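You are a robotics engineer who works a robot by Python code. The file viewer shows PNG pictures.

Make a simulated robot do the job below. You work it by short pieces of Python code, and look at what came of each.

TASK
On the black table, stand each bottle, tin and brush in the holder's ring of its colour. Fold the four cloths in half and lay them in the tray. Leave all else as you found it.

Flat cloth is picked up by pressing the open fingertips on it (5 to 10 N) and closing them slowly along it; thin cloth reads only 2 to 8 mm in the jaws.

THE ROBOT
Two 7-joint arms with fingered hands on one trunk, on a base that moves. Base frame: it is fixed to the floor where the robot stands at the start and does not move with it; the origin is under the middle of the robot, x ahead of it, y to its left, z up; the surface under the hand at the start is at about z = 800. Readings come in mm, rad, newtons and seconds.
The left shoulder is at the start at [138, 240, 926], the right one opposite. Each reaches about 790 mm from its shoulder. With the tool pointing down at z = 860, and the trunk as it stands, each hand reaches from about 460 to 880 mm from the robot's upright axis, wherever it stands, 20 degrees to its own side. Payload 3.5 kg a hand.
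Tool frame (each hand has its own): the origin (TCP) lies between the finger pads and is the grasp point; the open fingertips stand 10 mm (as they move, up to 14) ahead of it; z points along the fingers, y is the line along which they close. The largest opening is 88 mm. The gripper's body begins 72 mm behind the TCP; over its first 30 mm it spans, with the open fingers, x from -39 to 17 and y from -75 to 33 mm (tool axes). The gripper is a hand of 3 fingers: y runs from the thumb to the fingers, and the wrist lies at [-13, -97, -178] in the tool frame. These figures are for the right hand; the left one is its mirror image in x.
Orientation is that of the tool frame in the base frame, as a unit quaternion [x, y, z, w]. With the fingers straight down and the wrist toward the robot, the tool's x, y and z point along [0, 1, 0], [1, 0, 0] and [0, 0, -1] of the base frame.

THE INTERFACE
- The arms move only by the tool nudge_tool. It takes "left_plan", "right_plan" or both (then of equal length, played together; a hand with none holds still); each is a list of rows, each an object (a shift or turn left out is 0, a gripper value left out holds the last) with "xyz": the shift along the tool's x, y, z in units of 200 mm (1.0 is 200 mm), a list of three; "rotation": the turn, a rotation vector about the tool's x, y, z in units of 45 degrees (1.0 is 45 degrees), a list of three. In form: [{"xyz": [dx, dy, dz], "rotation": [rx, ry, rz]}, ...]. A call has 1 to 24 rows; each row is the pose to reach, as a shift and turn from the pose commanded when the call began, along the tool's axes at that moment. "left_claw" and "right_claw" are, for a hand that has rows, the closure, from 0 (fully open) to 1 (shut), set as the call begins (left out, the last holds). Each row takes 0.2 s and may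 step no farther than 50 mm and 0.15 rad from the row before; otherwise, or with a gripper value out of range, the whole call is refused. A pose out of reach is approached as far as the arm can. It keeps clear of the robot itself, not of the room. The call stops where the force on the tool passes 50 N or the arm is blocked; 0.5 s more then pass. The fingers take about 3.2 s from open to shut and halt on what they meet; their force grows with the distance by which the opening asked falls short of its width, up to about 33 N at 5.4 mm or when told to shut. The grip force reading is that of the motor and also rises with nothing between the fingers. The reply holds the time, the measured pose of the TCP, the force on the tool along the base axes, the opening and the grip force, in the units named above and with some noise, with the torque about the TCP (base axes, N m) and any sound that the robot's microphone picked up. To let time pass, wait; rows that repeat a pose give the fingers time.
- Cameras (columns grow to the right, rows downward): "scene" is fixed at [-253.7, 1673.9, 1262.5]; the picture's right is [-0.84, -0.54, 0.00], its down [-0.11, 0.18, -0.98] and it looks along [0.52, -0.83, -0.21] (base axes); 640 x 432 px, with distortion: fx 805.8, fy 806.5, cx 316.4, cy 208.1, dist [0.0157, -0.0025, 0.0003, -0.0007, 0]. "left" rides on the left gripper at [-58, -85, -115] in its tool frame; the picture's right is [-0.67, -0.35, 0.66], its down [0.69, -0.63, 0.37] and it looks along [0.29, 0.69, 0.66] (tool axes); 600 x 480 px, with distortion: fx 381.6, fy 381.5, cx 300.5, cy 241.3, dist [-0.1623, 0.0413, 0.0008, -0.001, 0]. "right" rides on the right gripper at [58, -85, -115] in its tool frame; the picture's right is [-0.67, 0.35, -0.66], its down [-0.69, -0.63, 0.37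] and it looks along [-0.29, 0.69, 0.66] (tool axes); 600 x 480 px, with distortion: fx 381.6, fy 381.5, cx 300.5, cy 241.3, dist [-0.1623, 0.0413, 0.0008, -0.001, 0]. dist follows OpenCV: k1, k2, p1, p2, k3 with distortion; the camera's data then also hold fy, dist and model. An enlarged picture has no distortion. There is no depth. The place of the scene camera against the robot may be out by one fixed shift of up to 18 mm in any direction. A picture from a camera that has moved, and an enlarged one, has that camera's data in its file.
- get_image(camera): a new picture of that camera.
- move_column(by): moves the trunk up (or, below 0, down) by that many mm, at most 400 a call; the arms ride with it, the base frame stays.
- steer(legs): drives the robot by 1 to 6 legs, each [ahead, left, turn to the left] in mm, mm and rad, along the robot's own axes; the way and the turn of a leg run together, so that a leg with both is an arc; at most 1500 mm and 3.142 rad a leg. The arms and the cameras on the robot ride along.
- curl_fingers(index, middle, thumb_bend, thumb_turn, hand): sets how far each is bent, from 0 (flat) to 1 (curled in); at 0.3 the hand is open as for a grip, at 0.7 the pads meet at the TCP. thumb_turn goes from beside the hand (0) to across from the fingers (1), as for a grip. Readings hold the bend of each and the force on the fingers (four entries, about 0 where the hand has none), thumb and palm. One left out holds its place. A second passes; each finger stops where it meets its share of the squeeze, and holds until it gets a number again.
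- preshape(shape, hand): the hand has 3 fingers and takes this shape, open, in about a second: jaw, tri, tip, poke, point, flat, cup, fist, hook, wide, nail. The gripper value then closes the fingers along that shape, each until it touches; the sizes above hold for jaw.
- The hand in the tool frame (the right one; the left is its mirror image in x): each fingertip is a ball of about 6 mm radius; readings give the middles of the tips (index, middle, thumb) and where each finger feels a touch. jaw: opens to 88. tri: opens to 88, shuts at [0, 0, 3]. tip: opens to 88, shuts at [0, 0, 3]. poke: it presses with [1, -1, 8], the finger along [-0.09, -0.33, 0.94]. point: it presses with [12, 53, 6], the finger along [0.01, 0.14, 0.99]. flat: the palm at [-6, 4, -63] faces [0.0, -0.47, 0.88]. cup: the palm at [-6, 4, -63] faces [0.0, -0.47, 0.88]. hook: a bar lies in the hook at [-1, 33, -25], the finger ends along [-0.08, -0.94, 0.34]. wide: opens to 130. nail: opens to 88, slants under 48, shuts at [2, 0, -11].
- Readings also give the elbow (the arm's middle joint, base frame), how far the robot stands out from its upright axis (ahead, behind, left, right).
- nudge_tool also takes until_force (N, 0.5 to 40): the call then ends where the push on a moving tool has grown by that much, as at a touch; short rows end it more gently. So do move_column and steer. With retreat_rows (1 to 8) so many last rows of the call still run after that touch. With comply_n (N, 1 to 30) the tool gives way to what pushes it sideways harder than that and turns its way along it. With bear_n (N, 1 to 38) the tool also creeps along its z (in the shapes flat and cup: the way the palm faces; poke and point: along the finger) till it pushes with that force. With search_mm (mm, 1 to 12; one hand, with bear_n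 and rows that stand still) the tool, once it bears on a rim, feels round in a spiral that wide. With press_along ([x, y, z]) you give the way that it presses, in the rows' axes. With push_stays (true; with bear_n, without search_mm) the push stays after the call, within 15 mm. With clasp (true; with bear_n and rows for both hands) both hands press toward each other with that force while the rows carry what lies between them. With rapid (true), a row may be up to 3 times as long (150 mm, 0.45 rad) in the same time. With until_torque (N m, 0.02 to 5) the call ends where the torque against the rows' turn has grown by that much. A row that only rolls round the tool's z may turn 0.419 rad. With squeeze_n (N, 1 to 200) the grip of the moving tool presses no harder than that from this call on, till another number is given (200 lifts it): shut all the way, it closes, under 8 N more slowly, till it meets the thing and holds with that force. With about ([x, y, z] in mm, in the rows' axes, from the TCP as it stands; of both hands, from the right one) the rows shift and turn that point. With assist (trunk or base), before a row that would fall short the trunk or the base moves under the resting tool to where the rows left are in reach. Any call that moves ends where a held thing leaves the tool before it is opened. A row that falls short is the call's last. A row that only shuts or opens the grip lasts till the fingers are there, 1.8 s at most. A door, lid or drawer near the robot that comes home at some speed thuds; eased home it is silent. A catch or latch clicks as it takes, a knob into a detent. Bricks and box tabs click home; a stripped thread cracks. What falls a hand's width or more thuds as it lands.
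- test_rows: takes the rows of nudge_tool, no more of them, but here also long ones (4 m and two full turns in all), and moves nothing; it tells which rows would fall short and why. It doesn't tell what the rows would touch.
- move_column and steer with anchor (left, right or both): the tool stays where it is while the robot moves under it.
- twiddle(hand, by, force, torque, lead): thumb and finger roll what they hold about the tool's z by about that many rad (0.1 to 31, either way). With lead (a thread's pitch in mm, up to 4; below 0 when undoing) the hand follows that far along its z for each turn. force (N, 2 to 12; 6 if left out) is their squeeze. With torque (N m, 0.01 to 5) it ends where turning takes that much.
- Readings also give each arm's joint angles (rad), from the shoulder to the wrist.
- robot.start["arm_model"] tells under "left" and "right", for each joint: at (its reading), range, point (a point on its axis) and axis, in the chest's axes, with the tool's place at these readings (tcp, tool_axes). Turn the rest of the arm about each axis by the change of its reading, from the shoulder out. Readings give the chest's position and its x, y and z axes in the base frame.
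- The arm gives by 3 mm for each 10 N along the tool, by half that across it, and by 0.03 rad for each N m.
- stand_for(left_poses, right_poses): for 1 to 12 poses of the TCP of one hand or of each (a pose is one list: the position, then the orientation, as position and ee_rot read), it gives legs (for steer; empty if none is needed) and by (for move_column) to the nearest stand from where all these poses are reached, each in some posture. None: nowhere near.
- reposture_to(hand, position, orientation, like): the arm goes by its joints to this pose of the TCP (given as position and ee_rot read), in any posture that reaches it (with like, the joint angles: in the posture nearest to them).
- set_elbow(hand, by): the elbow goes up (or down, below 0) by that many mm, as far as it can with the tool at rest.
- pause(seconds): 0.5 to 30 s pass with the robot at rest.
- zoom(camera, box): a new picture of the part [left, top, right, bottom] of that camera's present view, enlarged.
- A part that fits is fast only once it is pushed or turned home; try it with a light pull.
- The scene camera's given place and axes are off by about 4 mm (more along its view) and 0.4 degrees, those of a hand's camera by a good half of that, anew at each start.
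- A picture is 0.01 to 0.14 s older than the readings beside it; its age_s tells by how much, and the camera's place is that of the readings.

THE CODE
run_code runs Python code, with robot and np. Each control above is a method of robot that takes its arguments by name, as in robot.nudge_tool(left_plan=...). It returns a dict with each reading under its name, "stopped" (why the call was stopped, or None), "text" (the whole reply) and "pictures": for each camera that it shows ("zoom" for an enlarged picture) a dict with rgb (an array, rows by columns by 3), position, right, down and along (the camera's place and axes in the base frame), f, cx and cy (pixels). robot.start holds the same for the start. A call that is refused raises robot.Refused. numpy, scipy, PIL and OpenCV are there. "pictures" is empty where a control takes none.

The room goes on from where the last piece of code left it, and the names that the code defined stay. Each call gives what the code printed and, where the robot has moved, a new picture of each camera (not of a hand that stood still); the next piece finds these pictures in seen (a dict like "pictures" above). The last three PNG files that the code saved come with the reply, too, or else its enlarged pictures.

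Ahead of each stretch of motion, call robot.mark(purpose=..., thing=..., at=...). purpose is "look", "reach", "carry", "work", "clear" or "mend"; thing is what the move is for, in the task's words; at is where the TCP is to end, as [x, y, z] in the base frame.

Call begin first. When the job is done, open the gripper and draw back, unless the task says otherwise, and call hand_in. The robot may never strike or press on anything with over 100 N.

Request:
begin()

```text
The code runs in /workdir/runs/start0.
t: 0.0
left_position: [443.0, 344.9, 1006.2]
left_ee_rot: [0.706, 0.708, 0.0, 0.001]
left_wrist_force: [0.0, 0.0, 0.0]
left_wrist_torque: [0.0, 0.0, 0.0]
left_gripper_width: 87.8
left_gripper_force: 0.0
left_shape: jaw
left_bend: [0.3, 0.3, 0.3, 0.97]
left_finger forces: [0.0, 0.1, 0.1, 0.0, 0.0, 0.0]
left_fingertips: [[-5.3, 48.6, 1.9], [9.6, 50.1, 3.0], [-0.1, -50.0, 0.6]]
left_joint angles: [0.269, 1.806, 1.061, 2.068, 2.508, -2.143, 1.487]
left_elbow: [191.0, 526.0, 1010.0]
right_position: [534.9, -99.5, 1069.5]
right_ee_rot: [0.707, 0.707, -0.001, -0.001]
right_wrist_force: [0.0, 0.0, 0.0]
right_wrist_torque: [0.0, 0.0, 0.0]
right_gripper_width: 87.6
right_gripper_force: 0.1
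right_shape: jaw
right_bend: [0.3, 0.3, 0.3, 0.97]
right_finger forces: [0.0, 0.1, 0.1, 0.1, 0.1, 0.0]
right_fingertips: [[5.6, 49.0, 2.4], [-9.5, 49.0, 3.0], [0.3, -50.7, 0.6]]
right_joint angles: [2.676, 1.145, -1.356, 1.756, -2.138, 2.058, -2.637]
right_elbow: [348.0, -367.0, 1146.0]
trunk travel left (down, up): [-47.0, 408.0]
robot x, y, heading: [2.1, 0.5, 0.003]
stands out: [600.0, 250.0, 590.0, 430.0]
chest position: [101.5, 0.9, 942.9]
chest axes: [[0.905, -0.0004, -0.4253], [0.0, 1.0, -0.0009], [0.4253, 0.0008, 0.905]]
at 0 s; pictures: scene, right, left
```

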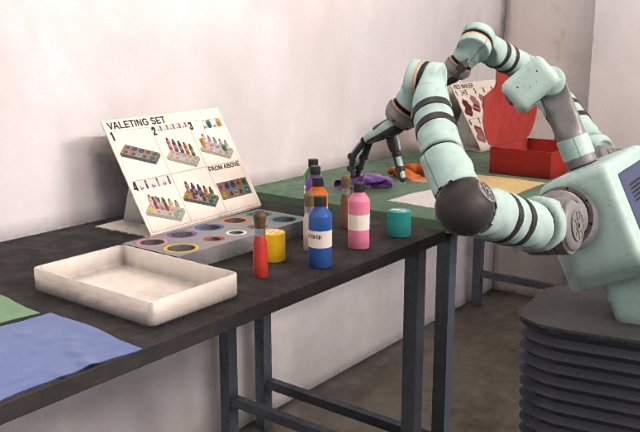

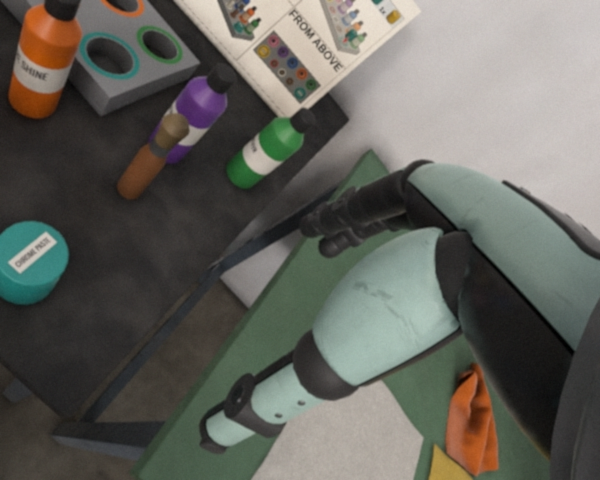

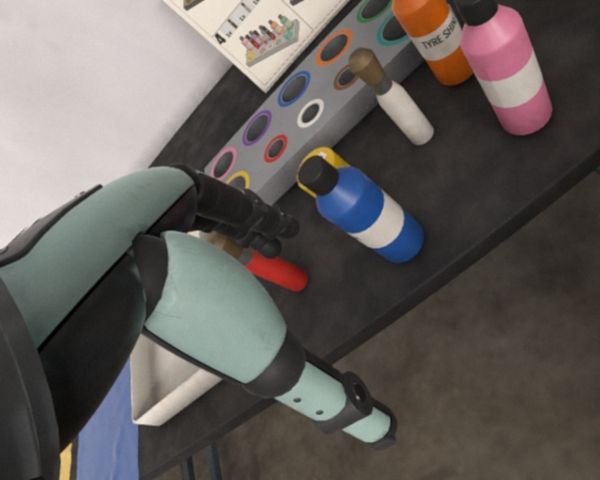

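```python
import json
s=robot.start
for k,v in s.items():
    if k not in ('pictures','text'): print(k, v)
for c,p in s['pictures'].items():
    print(c,{k:(v if k!='rgb' else v.shape) for k,v in p.items()})
z=robot.zoom(camera='scene',box=[90,90,290,240])
print({k:(v if k!='rgb' else v.shape) for k,v in z['pictures']['zoom'].items()})
z=robot.zoom(camera='scene',box=[230,140,440,290])
z=robot.zoom(camera='scene',box=[0,200,260,420])
```

```text
stopped None
t 0.0
left_position [443.0, 344.9, 1006.2]
left_ee_rot [0.706, 0.708, 0.0, 0.001]
left_wrist_force [0.0, 0.0, 0.0]
left_wrist_torque [0.0, 0.0, 0.0]
left_gripper_width 87.8
left_gripper_force 0.0
left_shape jaw
left_bend [0.3, 0.3, 0.3, 0.97]
left_finger forces [0.0, 0.1, 0.1, 0.0, 0.0, 0.0]
left_fingertips [[-5.3, 48.6, 1.9], [9.6, 50.1, 3.0], [-0.1, -50.0, 0.6]]
left_joint angles [0.269, 1.806, 1.061, 2.068, 2.508, -2.143, 1.487]
left_elbow [191.0, 526.0, 1010.0]
right_position [534.9, -99.5, 1069.5]
right_ee_rot [0.707, 0.707, -0.001, -0.001]
right_wrist_force [0.0, 0.0, 0.0]
right_wrist_torque [0.0, 0.0, 0.0]
right_gripper_width 87.6
right_gripper_force 0.1
right_shape jaw
right_bend [0.3, 0.3, 0.3, 0.97]
right_finger forces [0.0, 0.1, 0.1, 0.1, 0.1, 0.0]
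right_fingertips [[5.6, 49.0, 2.4], [-9.5, 49.0, 3.0], [0.3, -50.7, 0.6]]
right_joint angles [2.676, 1.145, -1.356, 1.756, -2.138, 2.058, -2.637]
right_elbow [348.0, -367.0, 1146.0]
trunk travel left (down, up) [-47.0, 408.0]
robot x, y, heading [2.1, 0.5, 0.003]
stands out [600.0, 250.0, 590.0, 430.0]
chest position [101.5, 0.9, 942.9]
chest axes [[0.905, -0.0004, -0.4253], [0.0, 1.0, -0.0009], [0.4253, 0.0008, 0.905]]
arm_model {'left': {'at': [0.2693, 1.80572, 1.06151, 2.06891, 2.50839, -2.14396, 1.48789], 'range': [[-1.15192, 2.96706], [-0.40143, 2.56563], [-2.56563, 2.56563], [0.03491, 2.51327], [-2.86234, 2.86234], [-2.86234, 2.86234], [-3.00197, 3.00197]], 'point': [[35.4, 172.2, 0.0], [40.6, 239.3, 0.7], [42.1, 327.1, 22.1], [52.1, 525.2, 99.1], [73.9, 485.4, 183.6], [112.4, 355.4, 322.9], [161.2, 355.5, 297.5]], 'axis': [[0.0017, -0.9551, -0.2963], [0.9628, -0.0784, 0.2584], [-0.0158, -0.9716, -0.236], [0.9721, 0.0403, -0.2312], [-0.1981, 0.669, -0.7164], [-0.8421, -0.0738, -0.5342], [-0.8869, -0.0018, 0.462]], 'slides': [False, False, False, False, False, False, False], 'tcp': [276.4, 343.0, 204.0], 'tool_axes': [[-0.0022, 1.0, -0.0004], [0.9027, 0.0022, 0.4303], [0.4302, 0.0006, -0.9027]]}, 'right': {'at': [2.67542, 1.14424, -1.35682, 1.7565, -2.13716, 2.05722, -2.63807], 'range': [[-1.15192, 2.96706], [-0.40143, 2.56563], [-2.56563, 2.56563], [0.03491, 2.51327], [-2.86234, 2.86234], [-2.86234, 2.86234], [-3.00197, 3.00197]], 'point': [[35.5, -173.9, -0.3], [44.3, -230.1, 35.7], [71.0, -278.9, 107.0], [137.1, -368.3, 288.3], [153.5, -294.4, 347.3], [168.8, -114.4, 419.1], [217.5, -114.4, 393.6]], 'axis': [[-0.001, -0.9556, 0.2947], [0.8953, -0.1321, -0.4255], [0.2952, -0.5393, 0.7887], [-0.9457, -0.0475, 0.3215], [0.0791, 0.9259, 0.3695], [0.2486, 0.7591, -0.6017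], [0.8859, 0.0011, -0.4639]], 'slides': [False, False, False, False, False, False, False], 'tcp': [332.5, -101.5, 300.0], 'tool_axes': [[-0.0008, 1.0, 0.0007], [0.9036, 0.0004, 0.4283], [0.4283, 0.001, -0.9036]]}}
scene {'position': array([-253.7, 1673.9, 1262.5]), 'right': array([-0.8444, -0.5357,  0.    ]), 'down': array([-0.1133,  0.1786, -0.9774]), 'along': array([ 0.5236, -0.8253, -0.2115]), 'f': 805.8, 'cx': 316.4, 'cy': 208.1, 'fy': 806.5, 'dist': array([ 0.0157, -0.0025,  0.0003, -0.0007,  0.    ]), 'model': 'radial', 'age_s': 0.044, 'rgb': (432, 640, 3)}
right {'position': array([ 449.8,  -40.8, 1184.5]), 'right': array([ 0.3502, -0.6692,  0.6554]), 'down': array([-0.6297, -0.6862, -0.3642]), 'along': array([ 0.6935, -0.2851, -0.6617]), 'f': 381.6, 'cx': 300.5, 'cy': 241.3, 'fy': 381.5, 'dist': array([-0.1623,  0.0413,  0.0008, -0.001 ,  0.    ]), 'model': 'radial', 'age_s': 0.037, 'rgb': (480, 600, 3)}
left {'position': array([ 358.1,  286.3, 1120.6]), 'right': array([-0.3466, -0.6714, -0.655 ]), 'down': array([-0.6308,  0.6837, -0.367 ]), 'along': array([ 0.6942,  0.286 , -0.6606]), 'f': 381.6, 'cx': 300.5, 'cy': 241.3, 'fy': 381.5, 'dist': array([-0.1623,  0.0413,  0.0008, -0.001 ,  0.    ]), 'model': 'radial', 'age_s': 0.044, 'rgb': (480, 600, 3)}
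{'position': array([-253.7, 1673.9, 1262.5]), 'right': array([-0.8444, -0.5357,  0.    ]), 'down': array([-0.1133,  0.1786, -0.9774]), 'along': array([ 0.5236, -0.8253, -0.2115]), 'f': 2340.4, 'cx': 686.4, 'cy': 342.5, 'age_s': 0.044, 'rgb': (435, 640, 3)}
at 0 s; pictures: 002_zoom.png, 003_zoom.png, 004_zoom.png
```

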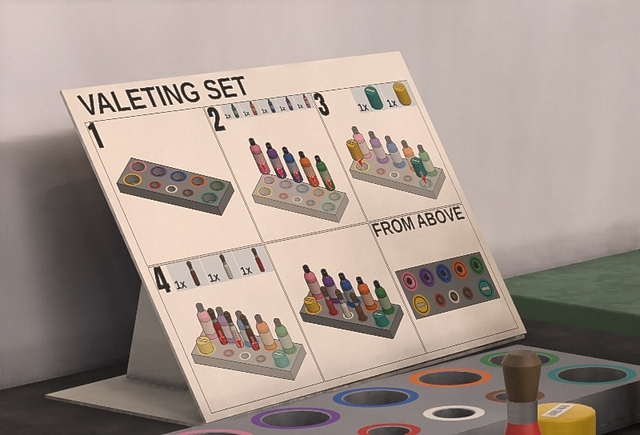

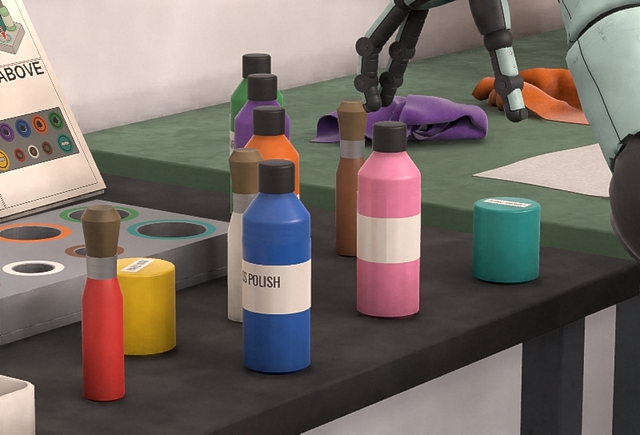

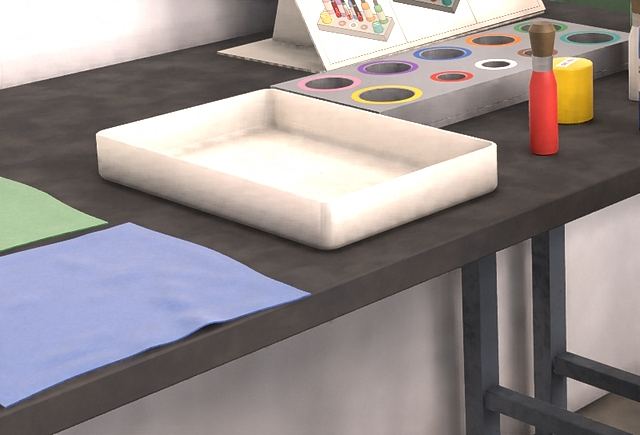

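```python
import cv2, os
from PIL import Image
print(os.getcwd(), os.listdir('.'))
P0=dict(robot.start['pictures'])
z1=robot.zoom(camera='scene',box=[145,115,225,170])['pictures']['zoom']
z2=robot.zoom(camera='left',box=[190,0,570,300])['pictures']['zoom']
z3=robot.zoom(camera='right',box=[0,0,400,320])['pictures']['zoom']
```

```text
/workdir/runs/start0 ['now.json', '.link', '.new', '.mark', '.shown', 'printed.txt', 'pics']
at 0 s; pictures: 005_zoom.png, 006_zoom.png, 007_zoom.png
```

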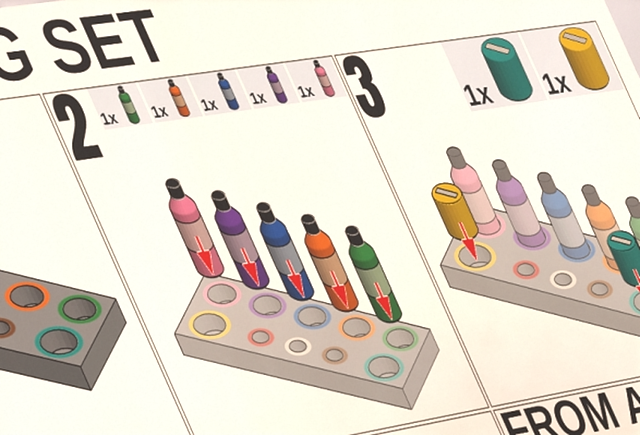

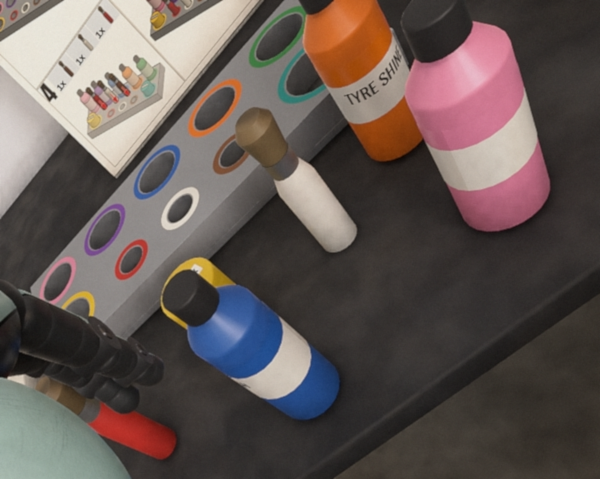

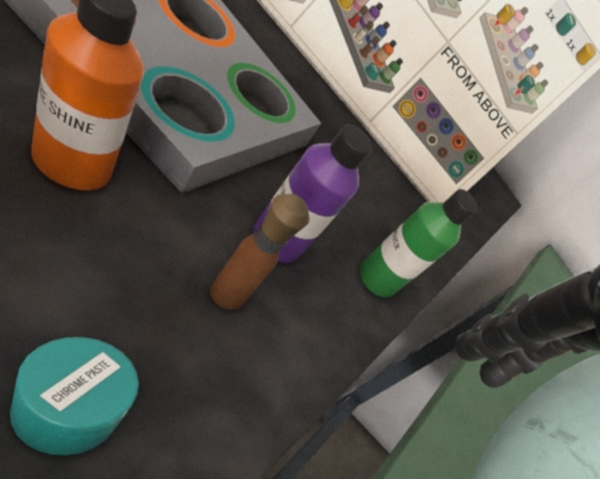

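```python
from scipy.spatial.transform import Rotation as Rot
from scipy.optimize import least_squares
np.set_printoptions(precision=1,suppress=True,linewidth=160)
def K_of(p): return np.array([[p['f'],0,p['cx']],[0,p.get('fy',p['f']),p['cy']],[0,0,1.]])
def R_of(p): return np.array([p['right'],p['down'],p['along']],float)
def ray(p,u,v):
    if p.get('dist') is not None:
        xy=cv2.undistortPointsIter(np.array([[[u,v]]],float),K_of(p),np.array(p['dist'],float),None,None,(3,50,1e-9))[0,0]
    else: xy=[(u-p['cx'])/p['f'],(v-p['cy'])/p.get('fy',p['f'])]
    d=R_of(p).T@np.array([xy[0],xy[1],1.]); return np.array(p['position'],float),d/np.linalg.norm(d)
def proj(p,X):
    X=np.atleast_2d(np.array(X,float)); c=(X-np.array(p['position']))@R_of(p).T
    x=c[:,0]/c[:,2]; y=c[:,1]/c[:,2]
    if p.get('dist') is not None:
        k1,k2,p1,p2,k3=p['dist']; r2=x*x+y*y; k=1+k1*r2+k2*r2*r2+k3*r2**3
        x,y=x*k+2*p1*x*y+p2*(r2+2*x*x), y*k+p1*(r2+2*y*y)+2*p2*x*y
    return np.stack([p['f']*x+p['cx'],p.get('fy',p['f'])*y+p['cy']],1)
def onz(p,u,v,z):
    o,d=ray(p,u,v); return o+d*(z-o[2])/d[2]
def tri(*obs):
    A=np.zeros((3,3));b=np.zeros(3);rs=[]
    for p,u,v in obs:
        o,d=ray(p,u,v); M=np.eye(3)-np.outer(d,d); A+=M;b+=M@o; rs.append((o,M))
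    X=np.linalg.solve(A,b); return X,[round(float(np.linalg.norm(M@(X-o))),1) for o,M in rs]
def zoom(cam,box): return robot.zoom(camera=cam,box=[int(b) for b in box])['pictures']['zoom']
def mosaic(cam,box=None,scale=3):
    """undistorted high-res picture from tiles"""
    base=robot.get_image(camera=cam)['pictures'][cam]
    H,W=base['rgb'].shape[:2]
    if box is None: box=[0,0,W,H]
    tw,th=W/scale,H/scale
    nx=max(1,int(np.ceil((box[2]-box[0]-tw)/(tw*0.8)))+1); ny=max(1,int(np.ceil((box[3]-box[1]-th)/(th*0.8)))+1)
    tiles=[]
    for x in np.linspace(box[0],max(box[0],box[2]-tw),nx):
        for y in np.linspace(box[1],max(box[1],box[3]-th),ny):
            tiles.append(zoom(cam,[x,y,min(W,x+tw),min(H,y+th)]))
    F=base['f']*scale
    ext=[]
    for t in tiles:
        h,w=t['rgb'].shape[:2]
        ext.append([(-t['cx'])/t['f'],(-t['cy'])/t['f'],(w-1-t['cx'])/t['f'],(h-1-t['cy'])/t['f']])
    ext=np.array(ext); x0,y0=ext[:,:2].min(0); x1,y1=ext[:,2:].max(0)
    w=int((x1-x0)*F);h=int((y1-y0)*F); cx=-x0*F; cy=-y0*F
    acc=np.zeros((h,w,3),np.float32);wt=np.zeros((h,w),np.float32)
    for t in tiles:
        sc=F/t['f']; M=np.array([[sc,0,cx-sc*t['cx']],[0,sc,cy-sc*t['cy']]])
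        hh,ww=t['rgb'].shape[:2]
        m=np.outer(np.minimum(np.arange(hh)+1,np.arange(hh)[::-1]+1),np.minimum(np.arange(ww)+1,np.arange(ww)[::-1]+1)).astype(np.float32)
        mw=cv2.warpAffine(m,M,(w,h))
        acc+=cv2.warpAffine(t['rgb'].astype(np.float32),M,(w,h),borderMode=cv2.BORDER_REPLICATE)*mw[...,None]; wt+=mw
    rgb=(acc/np.maximum(wt,1e-6)[...,None]).clip(0,255).astype(np.uint8)
    t=tiles[0]
    return dict(rgb=rgb,position=t['position'],right=t['right'],down=t['down'],along=t['along'],f=F,cx=cx,cy=cy)
def save(p,name):
    Image.fromarray(p['rgb'] if isinstance(p,dict) else p).save(name)
import time
t0=time.time()
S0=mosaic('scene',[100,140,440,300],5); print(S0['rgb'].shape,time.time()-t0)
L0=mosaic('left',[130,0,600,320],3); print(L0['rgb'].shape)
R0=mosaic('right',[0,0,400,320],3); print(R0['rgb'].shape,time.time()-t0)
save(S0,'S0.png');save(L0,'L0.png');save(R0,'R0.png')
```

```text
(800, 1697, 3) 4.840342044830322
(1129, 1642, 3)
(1122, 1393, 3) 12.435973167419434
at 0 s; pictures: S0.png, L0.png, R0.png
```

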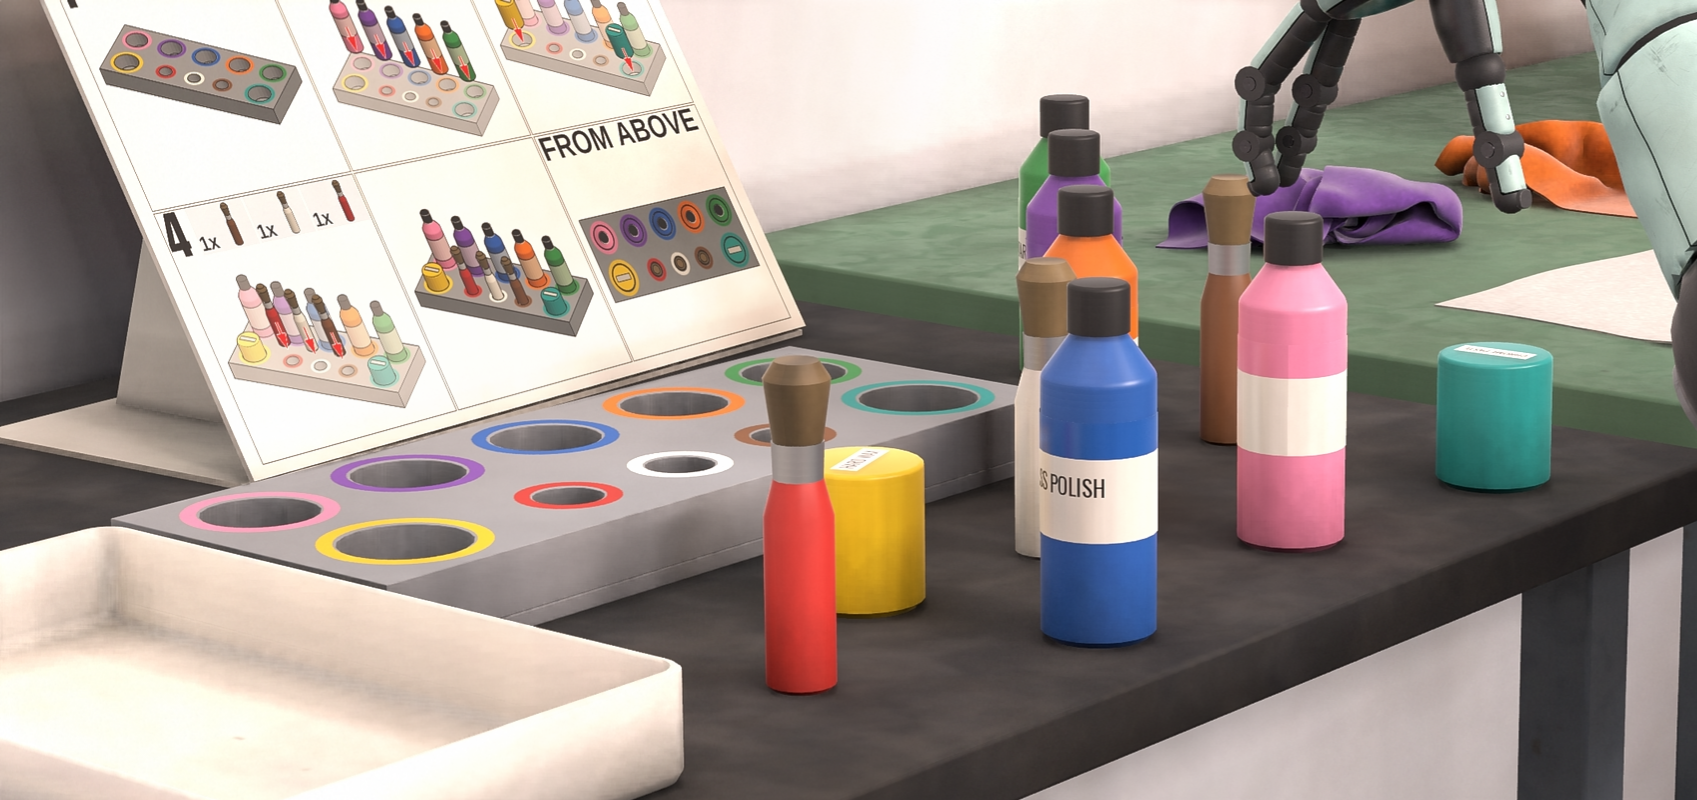

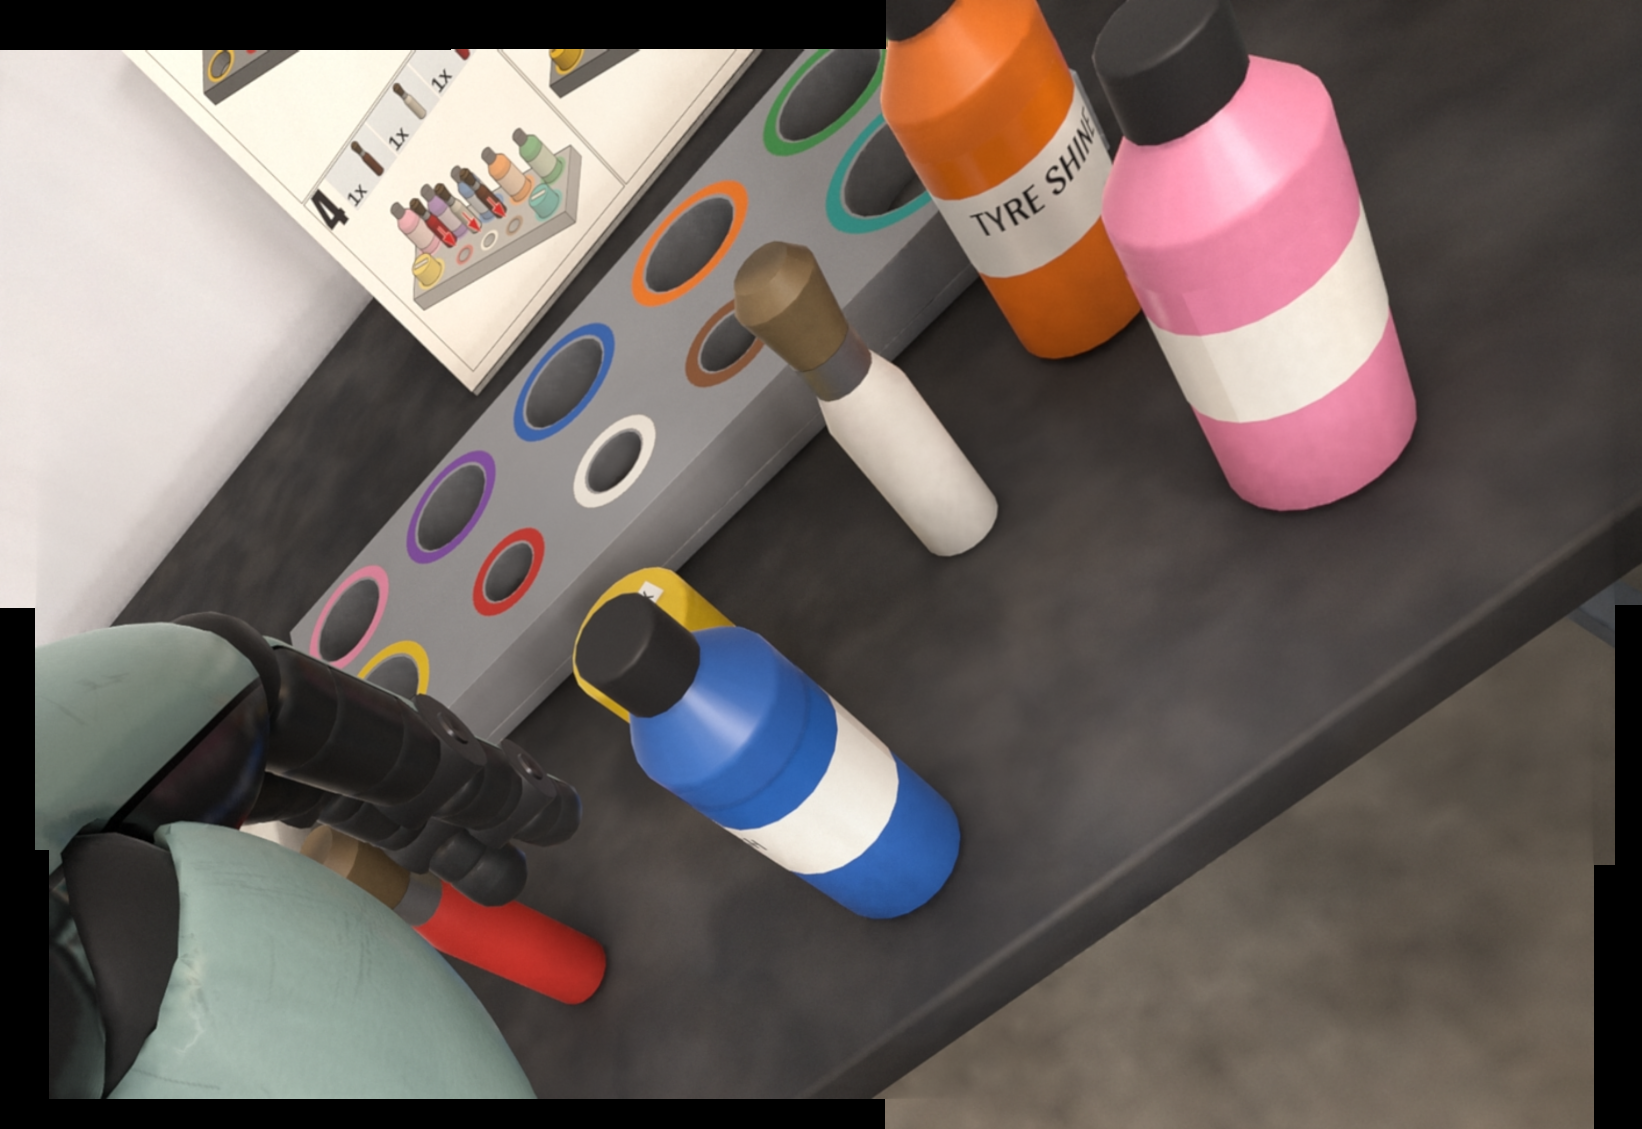

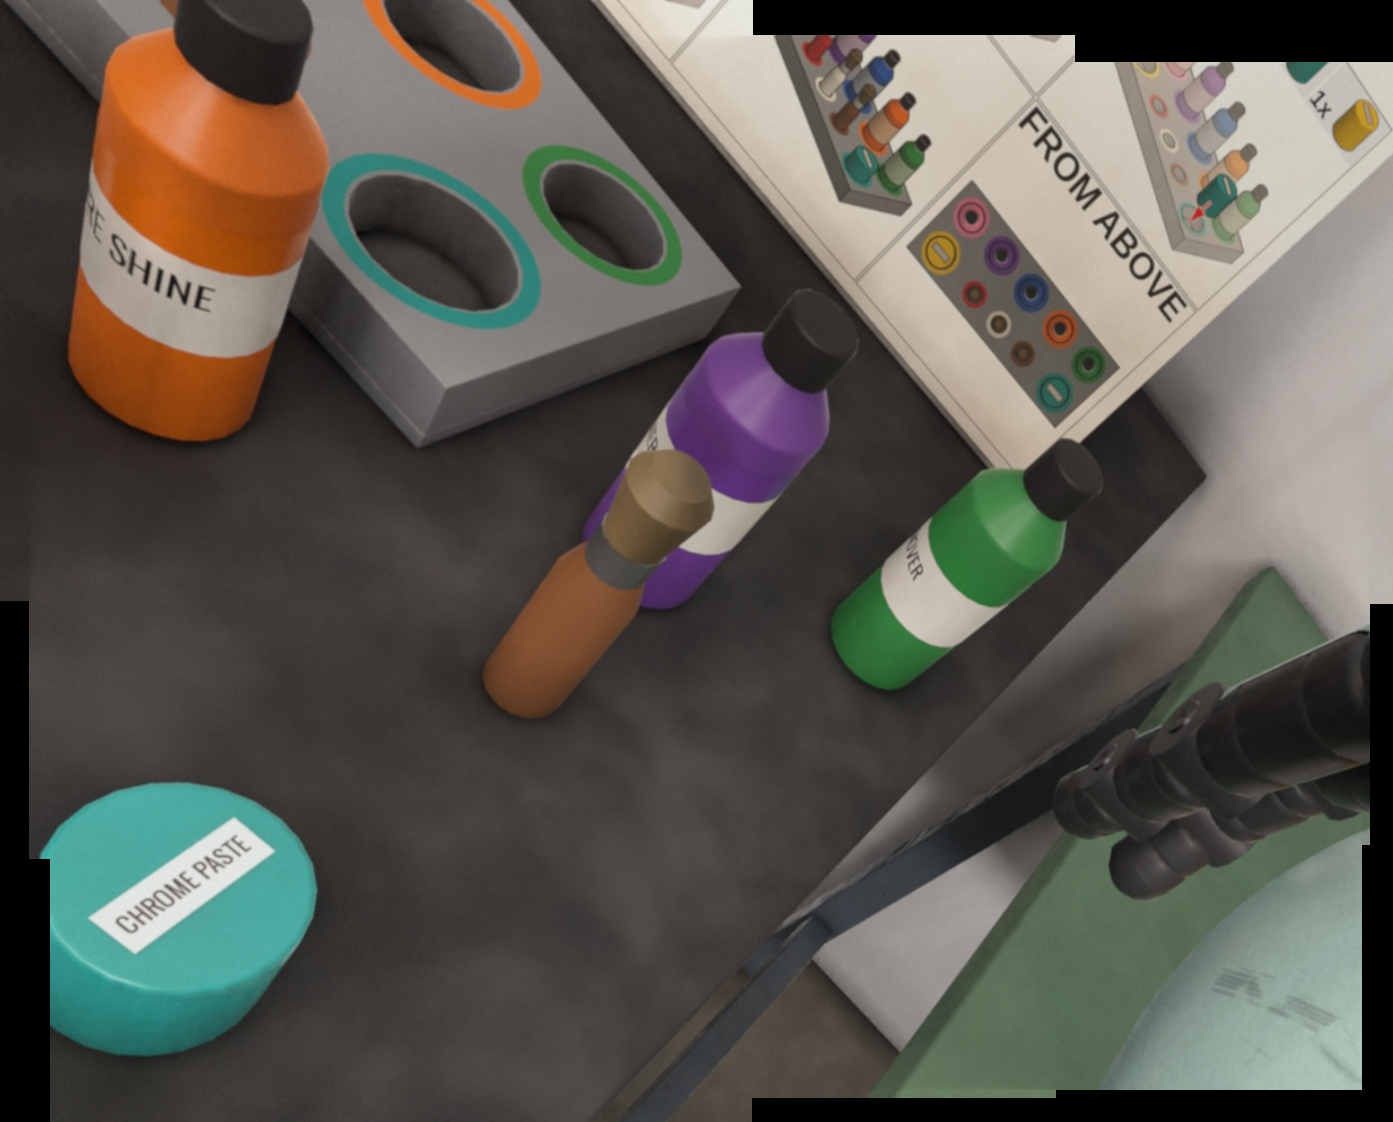

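```python
print('orange ring',tri((S0,673,403),(L0,689,243)))
print('orange ring RL',tri((R0,452,35),(L0,689,243)))
print('green ring RL',tri((R0,602,215),(L0,826,90)), tri((R0,602,215),(S0,793,371)))
print('teal ring',tri((R0,430,241),(S0,918,398)))
for n,s_,l_ in [('blue',(545,437),(564,382)),('purple',(408,472),(451,507)),('pink',(259,512),(349,618)),('red',(568,495),(509,571)),('white',(680,464),(614,461))]:
    print(n,tri((S0,*s_),(L0,*l_)), onz(L0,*l_,835))
print('caps')
print('blue',tri((S0,1098,285),(L0,616,637)))
print('pink',tri((S0,1293,217),(L0,1157,30)))
print('purple',tri((S0,1073,134),(R0,826,324)))
print('green',tri((S0,1064,99),(R0,1080,469)))
print('brown',tri((S0,1227,178),(R0,682,480)))
print('white',tri((S0,1044,262),(L0,765,270)))
print('teal',tri((S0,1495,353),(R0,180,886)))
print('holder corner', tri((R0,740,286),(S0,793,346)))
print(onz(R0,445,388,835),onz(R0,421,446,800),onz(R0,1206,477,800),onz(R0,790,920,800))
print(onz(L0,880,1095,780),onz(L0,800,1090,800),onz(L0,1630,515,800))
```

```text
orange ring (array([904.2, 209.4, 832.3]), [0.9, 0.9])
orange ring RL (array([885.3, 212.3, 843.4]), [0.1, 0.1])
green ring RL (array([878.6, 130.2, 843. ]), [0.3, 0.3]) (array([888.7, 134.2, 834.6]), [0.0, 0.0])
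teal ring (array([804.9, 148.2, 833.9]), [0.4, 0.4])
blue (array([910.7, 295.5, 832.6]), [1.0, 1.0]) [908.2 295.5 835. ]
purple (array([917. , 381.1, 833.3]), [1.0, 1.0]) [915.8 381.  835. ]
pink (array([925.2, 465.8, 833.2]), [1.5, 1.5]) [924.8 465.6 835. ]
red (array([832.5, 373.9, 832.8]), [0.8, 0.8]) [830.4 373.6 835. ]
white (array([826.4, 303.8, 832.6]), [0.8, 0.8]) [824.1 303.9 835. ]
caps
blue (array([592.9, 326.6, 942.1]), [0.2, 0.2])
pink (array([600.5, 151.9, 941.3]), [0.9, 0.9])
purple (array([799. ,  21.9, 944. ]), [0.4, 0.4])
green (array([865.2, -73.5, 943.4]), [0.3, 0.3])
brown (array([716. ,  11.9, 927.3]), [0.8, 0.8])
white (array([681.5, 229.5, 926.1]), [0.1, 0.1])
teal (array([565. ,  17.1, 858.8]), [2.9, 2.9])
holder corner (array([926.5,  83.8, 834.3]), [1.0, 1.0])
[756.9  99.9 835. ] [758.7  99.5 800. ] [1242.8 -166.8  800. ] [ 713.1 -120.   800. ]
[534.9 382.6 780. ] [543.8 398.3 800. ] [515.1 138.8 800. ]
at 0 s; pictures: none, as the robot has not moved
```

```python
def pose(r,h): return np.array(r[h+'_position'],float), Rot.from_quat(r[h+'_ee_rot']).as_matrix()
st=robot.start
def tips_world(r,h):
    p,R=pose(r,h); return np.array(r[h+'_fingertips'])@R.T+p
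def crop(p,u,v,r,s=1):
    im=p['rgb'] if isinstance(p,dict) else p
    M=np.array([[s,0,s*(r-u)],[0,s,s*(r-v)]],float)
    return cv2.warpAffine(im,M,(int(2*r*s),int(2*r*s)),flags=cv2.INTER_CUBIC)
def gam(im,g=0.6): return (255*(im/255.)**g).astype(np.uint8)
Lf=mosaic('left',[230,180,440,470],3); Rf=mosaic('right',[170,170,380,470],3)
outs=[]
for p,h in [(S0,'left'),(Lf,'left'),(Rf,'right')]:
    im=gam(p['rgb']).copy()
    for X in tips_world(st,h):
        u,v=proj(p,X)[0]; d=np.linalg.norm(X-p['position']); dz=(X-p['position'])@p['along']
        print(h,X,u,v,6*p['f']/dz)
        cv2.circle(im,(int(u),int(v)),int(6*p['f']/dz),(255,0,0),1)
    outs.append(im)
save(cv2.resize(outs[0][0:300,1150:1600],None,fx=2,fy=2),'a.png');save(outs[1],'b.png');save(outs[2],'c.png')
```

```text
left [ 491.6  339.7 1004.4] 1302.913947292155 159.12721378848792 15.63721069242148
left [ 493.1  354.6 1003.3] 1280.3572096611128 167.20073891331776 15.752335622545287
left [ 393.   344.7 1005.5] 1529.3063780757063 181.7770476172455 16.224315665047094
left [ 491.6  339.7 1004.4] 200.12422482520572 158.02891289433862 37.17936331729662
left [ 493.1  354.6 1003.3] 142.6189130454169 217.09809111371095 36.00714756802239
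left [ 393.   344.7 1005.5] 473.3421418720624 777.7544015147992 58.74063285035627
right [ 583.9  -93.9 1067. ] 468.44400090960755 187.3449069184977 36.94738478848952
right [ 583.9 -109.  1066.4] 525.9400123720573 251.68469288398455 36.03617569700685
right [ 484.2  -99.2 1069. ] 194.48791375922977 811.421846970332 58.7564957245374
at 0 s; pictures: a.png, b.png, c.png
```

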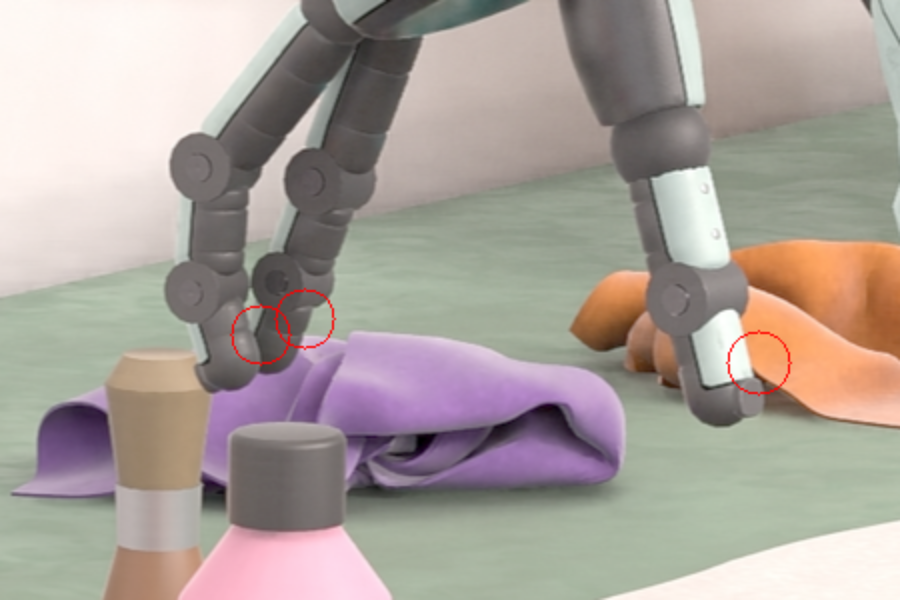

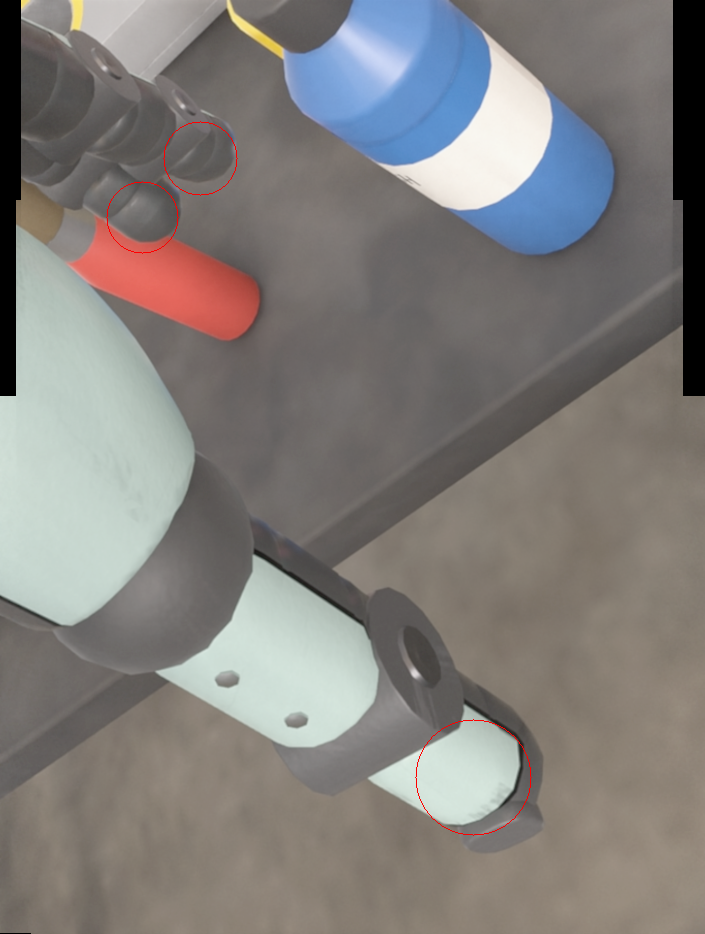

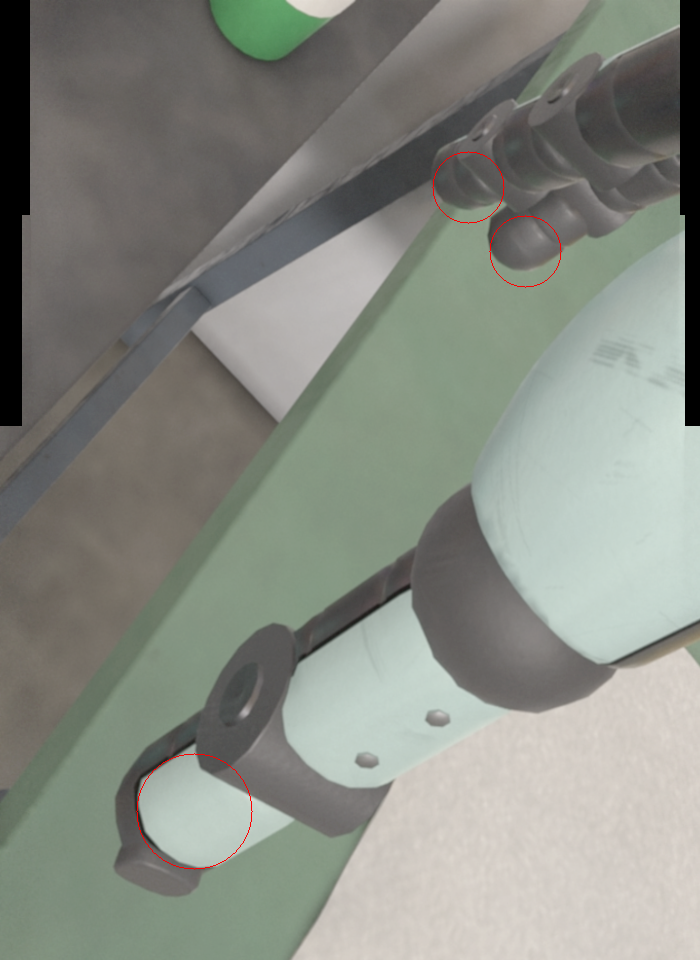

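```python
from scipy.ndimage import map_coordinates, gaussian_filter
# camera corrections: in camera axes (dpos, drot)
CAL={'scene':np.zeros(6),'left':np.zeros(6),'right':np.zeros(6)}
S0['cam']='scene';L0['cam']='left';R0['cam']='right';Lf['cam']='left';Rf['cam']='right'
def cor(p,cal=None):
    c=(cal or CAL)[p['cam']]; R=R_of(p); U,_,Vt=np.linalg.svd(R); R=U@Vt
    q=dict(p); q['position']=np.array(p['position'])+R.T@c[:3]
    R2=Rot.from_rotvec(c[3:]).as_matrix()@R
    q['right'],q['down'],q['along']=R2; return q
def lab(p):
    if 'lab' not in p: p['lab']=cv2.GaussianBlur(cv2.cvtColor(p['rgb'].astype(np.float32)/255,cv2.COLOR_RGB2Lab),(0,0),0.8)
    return p['lab']
def samp(im,uv):
    return np.stack([map_coordinates(im[...,k],[uv[...,1],uv[...,0]],order=1,mode='nearest') for k in range(3)],-1)
def ring_pts(p,c,z,rin=12,rout=40,col=None,n=72):
    """outer edge of coloured ring: scan radially in the plane"""
    q=cor(p); L=lab(p); H,W=L.shape[:2]; rs=np.arange(rin,rout,0.1); prof=[];uvs=[]
    for a in np.linspace(0,2*np.pi,n,endpoint=False):
        X=np.stack([c[0]+rs*np.cos(a),c[1]+rs*np.sin(a),0*rs+z],1); uv=proj(q,X); uvs.append(uv); prof.append(samp(L,uv))
    return np.array(prof),np.array(uvs),rs
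def ortho(p,x0,x1,y0,y1,z,s=3,raw=False):
    q=p if raw else cor(p)
    xs=np.arange(x1,x0,-1/s); ys=np.arange(y1,y0,-1/s)
    X,Y=np.meshgrid(xs,ys,indexing='ij'); P=np.stack([X.ravel(),Y.ravel(),0*X.ravel()+z],1)
    uv=proj(q,P); dep=(P-q['position'])@q['along']; cs=dep/np.linalg.norm(P-q['position'],axis=1); uv[cs<0.55]=-10
    uv=uv.reshape(*X.shape,2).astype(np.float32)
    return cv2.remap(p['rgb'],uv[...,0],uv[...,1],cv2.INTER_LINEAR)
# ring edge points via colour masks
def ring_edge(p,seed,box,tol=14):
    L=lab(p); c=L[seed[1],seed[0]]
    d=np.linalg.norm((L-c)*[0.45,1,1],axis=2)
    x0,y0,x1,y1=box
    sub=d[y0:y1,x0:x1]
    bg=np.median(np.r_[sub[0],sub[-1],sub[:,0],sub[:,-1]])
    m=(sub<0.5*bg).astype(np.uint8)
    n,lb=cv2.connectedComponents(m); m=(lb==lb[seed[1]-y0,seed[0]-x0]).astype(np.uint8)
    cs,_=cv2.findContours(m,cv2.RETR_EXTERNAL,cv2.CHAIN_APPROX_NONE); c_=max(cs,key=len)[:,0].astype(float)
    hull=cv2.convexHull(c_.astype(np.float32))
    keep=[abs(cv2.pointPolygonTest(hull,(float(a),float(b)),True))<0.9 for a,b in c_]
    c_=c_[keep]; ce=c_.mean(0); dd=c_-ce; c_=c_+0.5*dd/np.linalg.norm(dd,axis=1)[:,None]
    return c_+[x0,y0]
spec=[('pink',S0,(188,515),(170,485,350,540)),('purple',S0,(337,474),(320,448,495,498)),('blue',S0,(477,439),(462,414,630,460)),('orange',S0,(609,405),(595,383,755,426)),
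('yellow',S0,(324,544),(305,510,505,572)),('red',S0,(520,496),(505,476,632,515)),('white',S0,(634,465),(618,446,742,483)),('teal',S0,(848,400),(832,375,1003,422)),
('orange',L0,(641,295),(620,170,760,315)),('blue',L0,(522,430),(503,313,625,450)),('purple',L0,(414,553),(398,441,505,572)),('red',L0,(480,606),(463,518,554,625)),('white',L0,(582,497),(564,405,665,516)),
('green',R0,(531,165),(510,135,695,297)),('teal',R0,(528,300),(322,142,552,340))]
RE=[]
for n,p,seed,box in spec:
    pts=ring_edge(p,seed,box)
    if n=='teal' and p is R0: pts=pts[pts[:,0]>335]
    RE.append((n,p,pts[::max(1,len(pts)//40)]))
for n,p,seed,box,f in [('orange',R0,(530,85),(355,0,555,120),lambda q:q[:,1]>6),('green',L0,(774,140),(755,52,882,165),lambda q:(q[:,1]>58)&(q[:,0]<874)),('pink',L0,(380,575),(300,556,398,660),lambda q:q[:,1]<652),('teal',L0,(836,215),(815,105,945,243),lambda q:(q[:,0]<880)|((q[:,1]>208)&(q[:,0]<925))),
  ('brown',L0,(694,377),(675,290,772,396),lambda q:(q[:,0]<725)|((q[:,1]>352)&(q[:,0]<757))),('green',S0,(733,374),(715,350,872,393),lambda q:(q[:,0]<760)|(q[:,0]>836))]:
    pts=ring_edge(p,seed,box); pts=pts[f(pts)]; RE.append((n,p,pts[::max(1,len(pts)//30)]))
for p,nm in [(S0,'a.png'),(L0,'b.png'),(R0,'c.png')]:
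    im=p['rgb'].copy()
    for n,q,pts in RE:
        if q is p:
            for u,v in pts: cv2.circle(im,(int(round(u)),int(round(v))),1,(0,0,0),-1)
    save(im[300:600,100:1050] if p is S0 else (im[:750,250:1000] if p is L0 else im[:400,280:760]),nm)
```

```text
at 0 s; pictures: a.png, b.png, c.png
```

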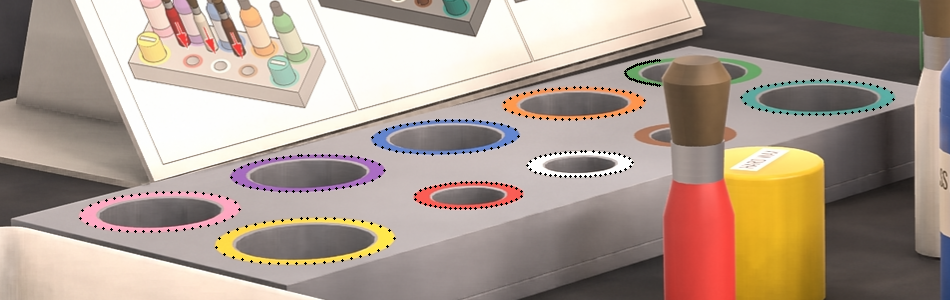

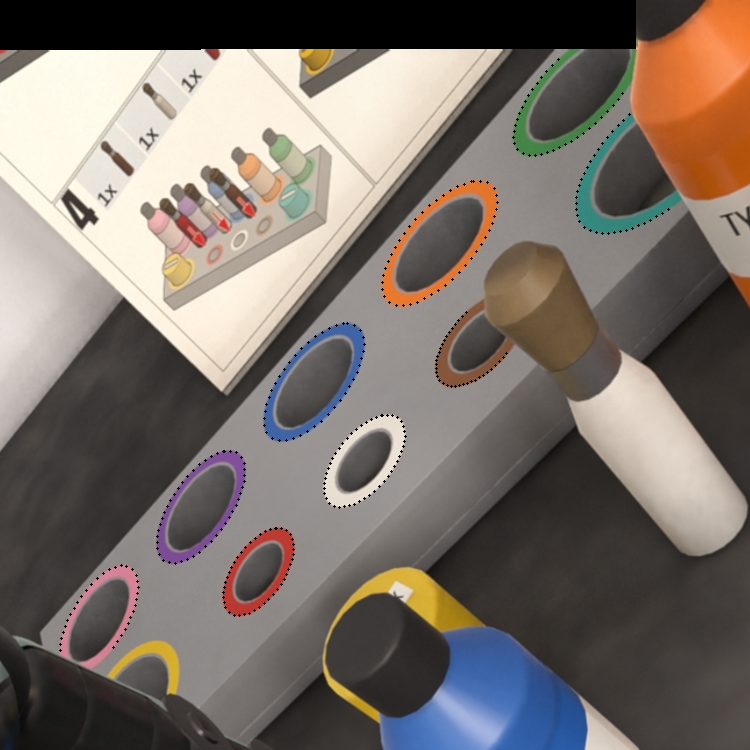

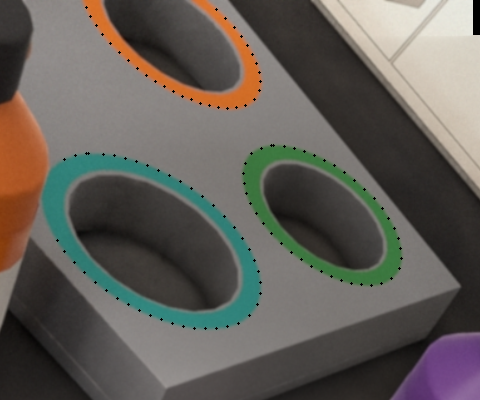

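```python
RN=['pink','purple','blue','orange','green','yellow','red','white','brown','teal']
RK={n:(0 if i<5 else (1 if n in('yellow','teal') else 2)) for i,n in enumerate(RN)}
ring0=dict(pink=(910,465),purple=(902,381),blue=(895,296),orange=(887,212),green=(880,130),yellow=(826,460),red=(818,374),white=(812,304),brown=(806,234),teal=(798,148))
pL,RL=pose(st,'left');pR,RR=pose(st,'right')
nomR=np.array([[5.3,49,2.2],[-9.5,49.6,3],[0,-50.2,0.6]]);nomL=nomR*[-1,1,1]
tL=nomL@RL.T+pL; tR=nomR@RR.T+pR
FIX=[(Lf,tL[0],(199,146),3),(Lf,tL[1],(144,206),3),(Rf,tR[0],(470,174),3),(Rf,tR[1],(525,233),3),(Lf,tL[2],(483,772),8),(Rf,tR[2],(182,803),8),
     (S0,tL[0],(1285,171.5),2.5),(S0,tL[1],(1262,179),2.5),(S0,tL[2],(1511,197),2.5)]
PTS={'blue':[(S0,1098.5,284),(L0,616,637)],'pink':[(S0,1293,216),(L0,1158,28)],'purple':[(S0,1073,133.5),(R0,826,323)],'green':[(S0,1064,99),(R0,1077,468)],
 'orange':[(S0,1085,190)],'brown':[(S0,1227,178),(R0,683,478)],'white':[(S0,1044,261),(L0,765,267)],'red':[(S0,795,360)],'teal':[(S0,1495,353),(R0,178,884)],'corner':[(S0,793,346),(R0,740,286)]}
P0x={'blue':(590,326,950),'pink':(597,152,950),'purple':(795,22,950),'green':(860,-73,950),'orange':(720,140,950),'brown':(712,12,935),'white':(678,229,935),'red':(650,470,935),'teal':(560,17,865),'corner':(920,84,842)}
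PN=list(PTS)
def rays(q,uv):
    uv=np.asarray(uv,float); d=np.c_[(uv[:,0]-q['cx'])/q['f'],(uv[:,1]-q['cy'])/q['f'],np.ones(len(uv))]@R_of(q); return d
def unpack(x):
    cal={'scene':x[0:6].copy(),'left':x[6:12].copy(),'right':x[12:18].copy()}
    for c in cal.values(): c[3:]/=1000
    zh=x[18]; rr=x[19:22]; rc=dict(zip(RN,x[22:42].reshape(-1,2))); pts=dict(zip(PN,x[42:42+3*len(PN)].reshape(-1,3)))
    return cal,zh,rr,rc,pts
def res(x):
    cal,zh,rr,rc,pts=unpack(x); out=[]
    out+=[x[0:3]/10,x[3:6]/6,x[6:9]/2,x[9:12]/3.5,x[12:15]/2,x[15:18]/3.5]
    cache={}
    def C(p):
        if id(p) not in cache: cache[id(p)]=cor(p,cal)
        return cache[id(p)]
    for n,p,uv in RE:
        q=C(p); d=rays(q,uv); X=q['position']+d*((zh-q['position'][2])/d[:,2])[:,None]
        v=X[:,:2]-rc[n]; v/=np.linalg.norm(v,axis=1)[:,None]
        Y=np.c_[rc[n]+v*rr[RK[n]],np.full(len(v),zh)]; T=np.c_[-v[:,1],v[:,0],0*v[:,0]]
        a=proj(q,Y); t=proj(q,Y+0.1*T)-a; t/=np.linalg.norm(t,axis=1)[:,None]
        out.append(((uv-a)[:,0]*t[:,1]-(uv-a)[:,1]*t[:,0])/1.5)
    for p,X,uv,sg in FIX: out.append((proj(C(p),X)[0]-uv)/sg)
    for n in PN:
        for p,u,v in PTS[n]: out.append((proj(C(p),pts[n])[0]-[u,v])/1.5)
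    b=np.array([pts[n][2] for n in ['blue','pink','purple','green','orange']]); out.append((b-b.mean())/0.2)
    b=np.array([pts[n][2] for n in ['brown','white','red']]); out.append((b-b.mean())/0.2)
    out.append([(pts['corner'][2]-zh)/0.5])
    return np.concatenate(out)
x0=np.r_[np.zeros(18),842,31,36,22,np.array([ring0[n] for n in RN]).ravel(),np.array([P0x[n] for n in PN]).ravel()].astype(float)
sol=least_squares(res,x0,loss='soft_l1'); cal,zh,rr,rc,pts=unpack(sol.x); CAL.update(cal)
cov=np.linalg.inv(sol.jac.T@sol.jac); sd=np.sqrt(np.diag(cov))
print(sol.x[:18].reshape(3,6),sd[:22]); print(zh,rr,np.sqrt(np.mean(sol.fun**2)))
for n in RN: print(n,rc[n])
for n in PN: print(n,pts[n])
print(sol.fun[-70:])
save(np.hstack([ortho(p,740,980,60,540,zh,2.2) for p in (L0,)]),'a.png');save(ortho(R0,740,980,60,300,zh,4),'b.png');save(ortho(S0,740,980,60,540,zh,2.2),'c.png')
```

```text
[[ 3.6 -7.2 -6.5  2.  -2.1 -1.9]
 [-0.3  1.6  0.5  0.3 -1.4 -3.9]
 [ 0.4  2.1  2.6  0.6 -0.3  0.1]] [3.3 1.4 6.4 0.8 2.  0.8 0.5 0.5 1.1 1.9 1.5 1.3 0.6 0.6 1.2 2.1 2.4 1.6 0.9 0.1 0.1 0.1]
837.3971105222332 [33.3 36.6 23.4] 0.26207173207595513
pink [917.  464.6]
purple [908.7 380.6]
blue [900.5 296.4]
orange [892.3 212.2]
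green [884.3 128.1]
yellow [833.1 467.7]
red [823.9 373.8]
white [817.2 304.5]
brown [810.6 234.9]
teal [801.6 141.1]
blue [584.2 326.4 947.4]
pink [588.1 158.5 947.4]
purple [792.1  18.1 947.4]
green [855.2 -74.2 947.3]
orange [703.4 147.4 947.4]
brown [709.8   7.9 931.4]
white [670.9 231.7 931.4]
red [647.6 446.9 931.4]
teal [560.7  12.9 862.7]
corner [920.4  79.3 837.4]
[ 0.1  0.4 -0.1  0.1  0.3 -0.1  0.   0.6  0.3  0.1  1.  -0.6  0.   0.2  1.1 -0.5 -0.8  0.9 -0.4 -0.8 -0.3  0.3 -0.2 -0.6 -1.5  0.2  0.1 -0.1 -0.1  0.8  1.5
 -0.4 -0.3 -0.4  0.3 -0.2  0.3  0.6  0.1  0.4 -0.7 -0.  -0.  -0.   0.1  0.   0.   0.6  0.9 -0.6 -0.3  0.   0.   0.5  0.2  0.1 -0.2 -0.4 -0.7 -0.4  0.6 -0.
  0.   0.2 -0.2 -0.   0.  -0.   0.   0. ]
at 0 s; pictures: a.png, b.png, c.png
```

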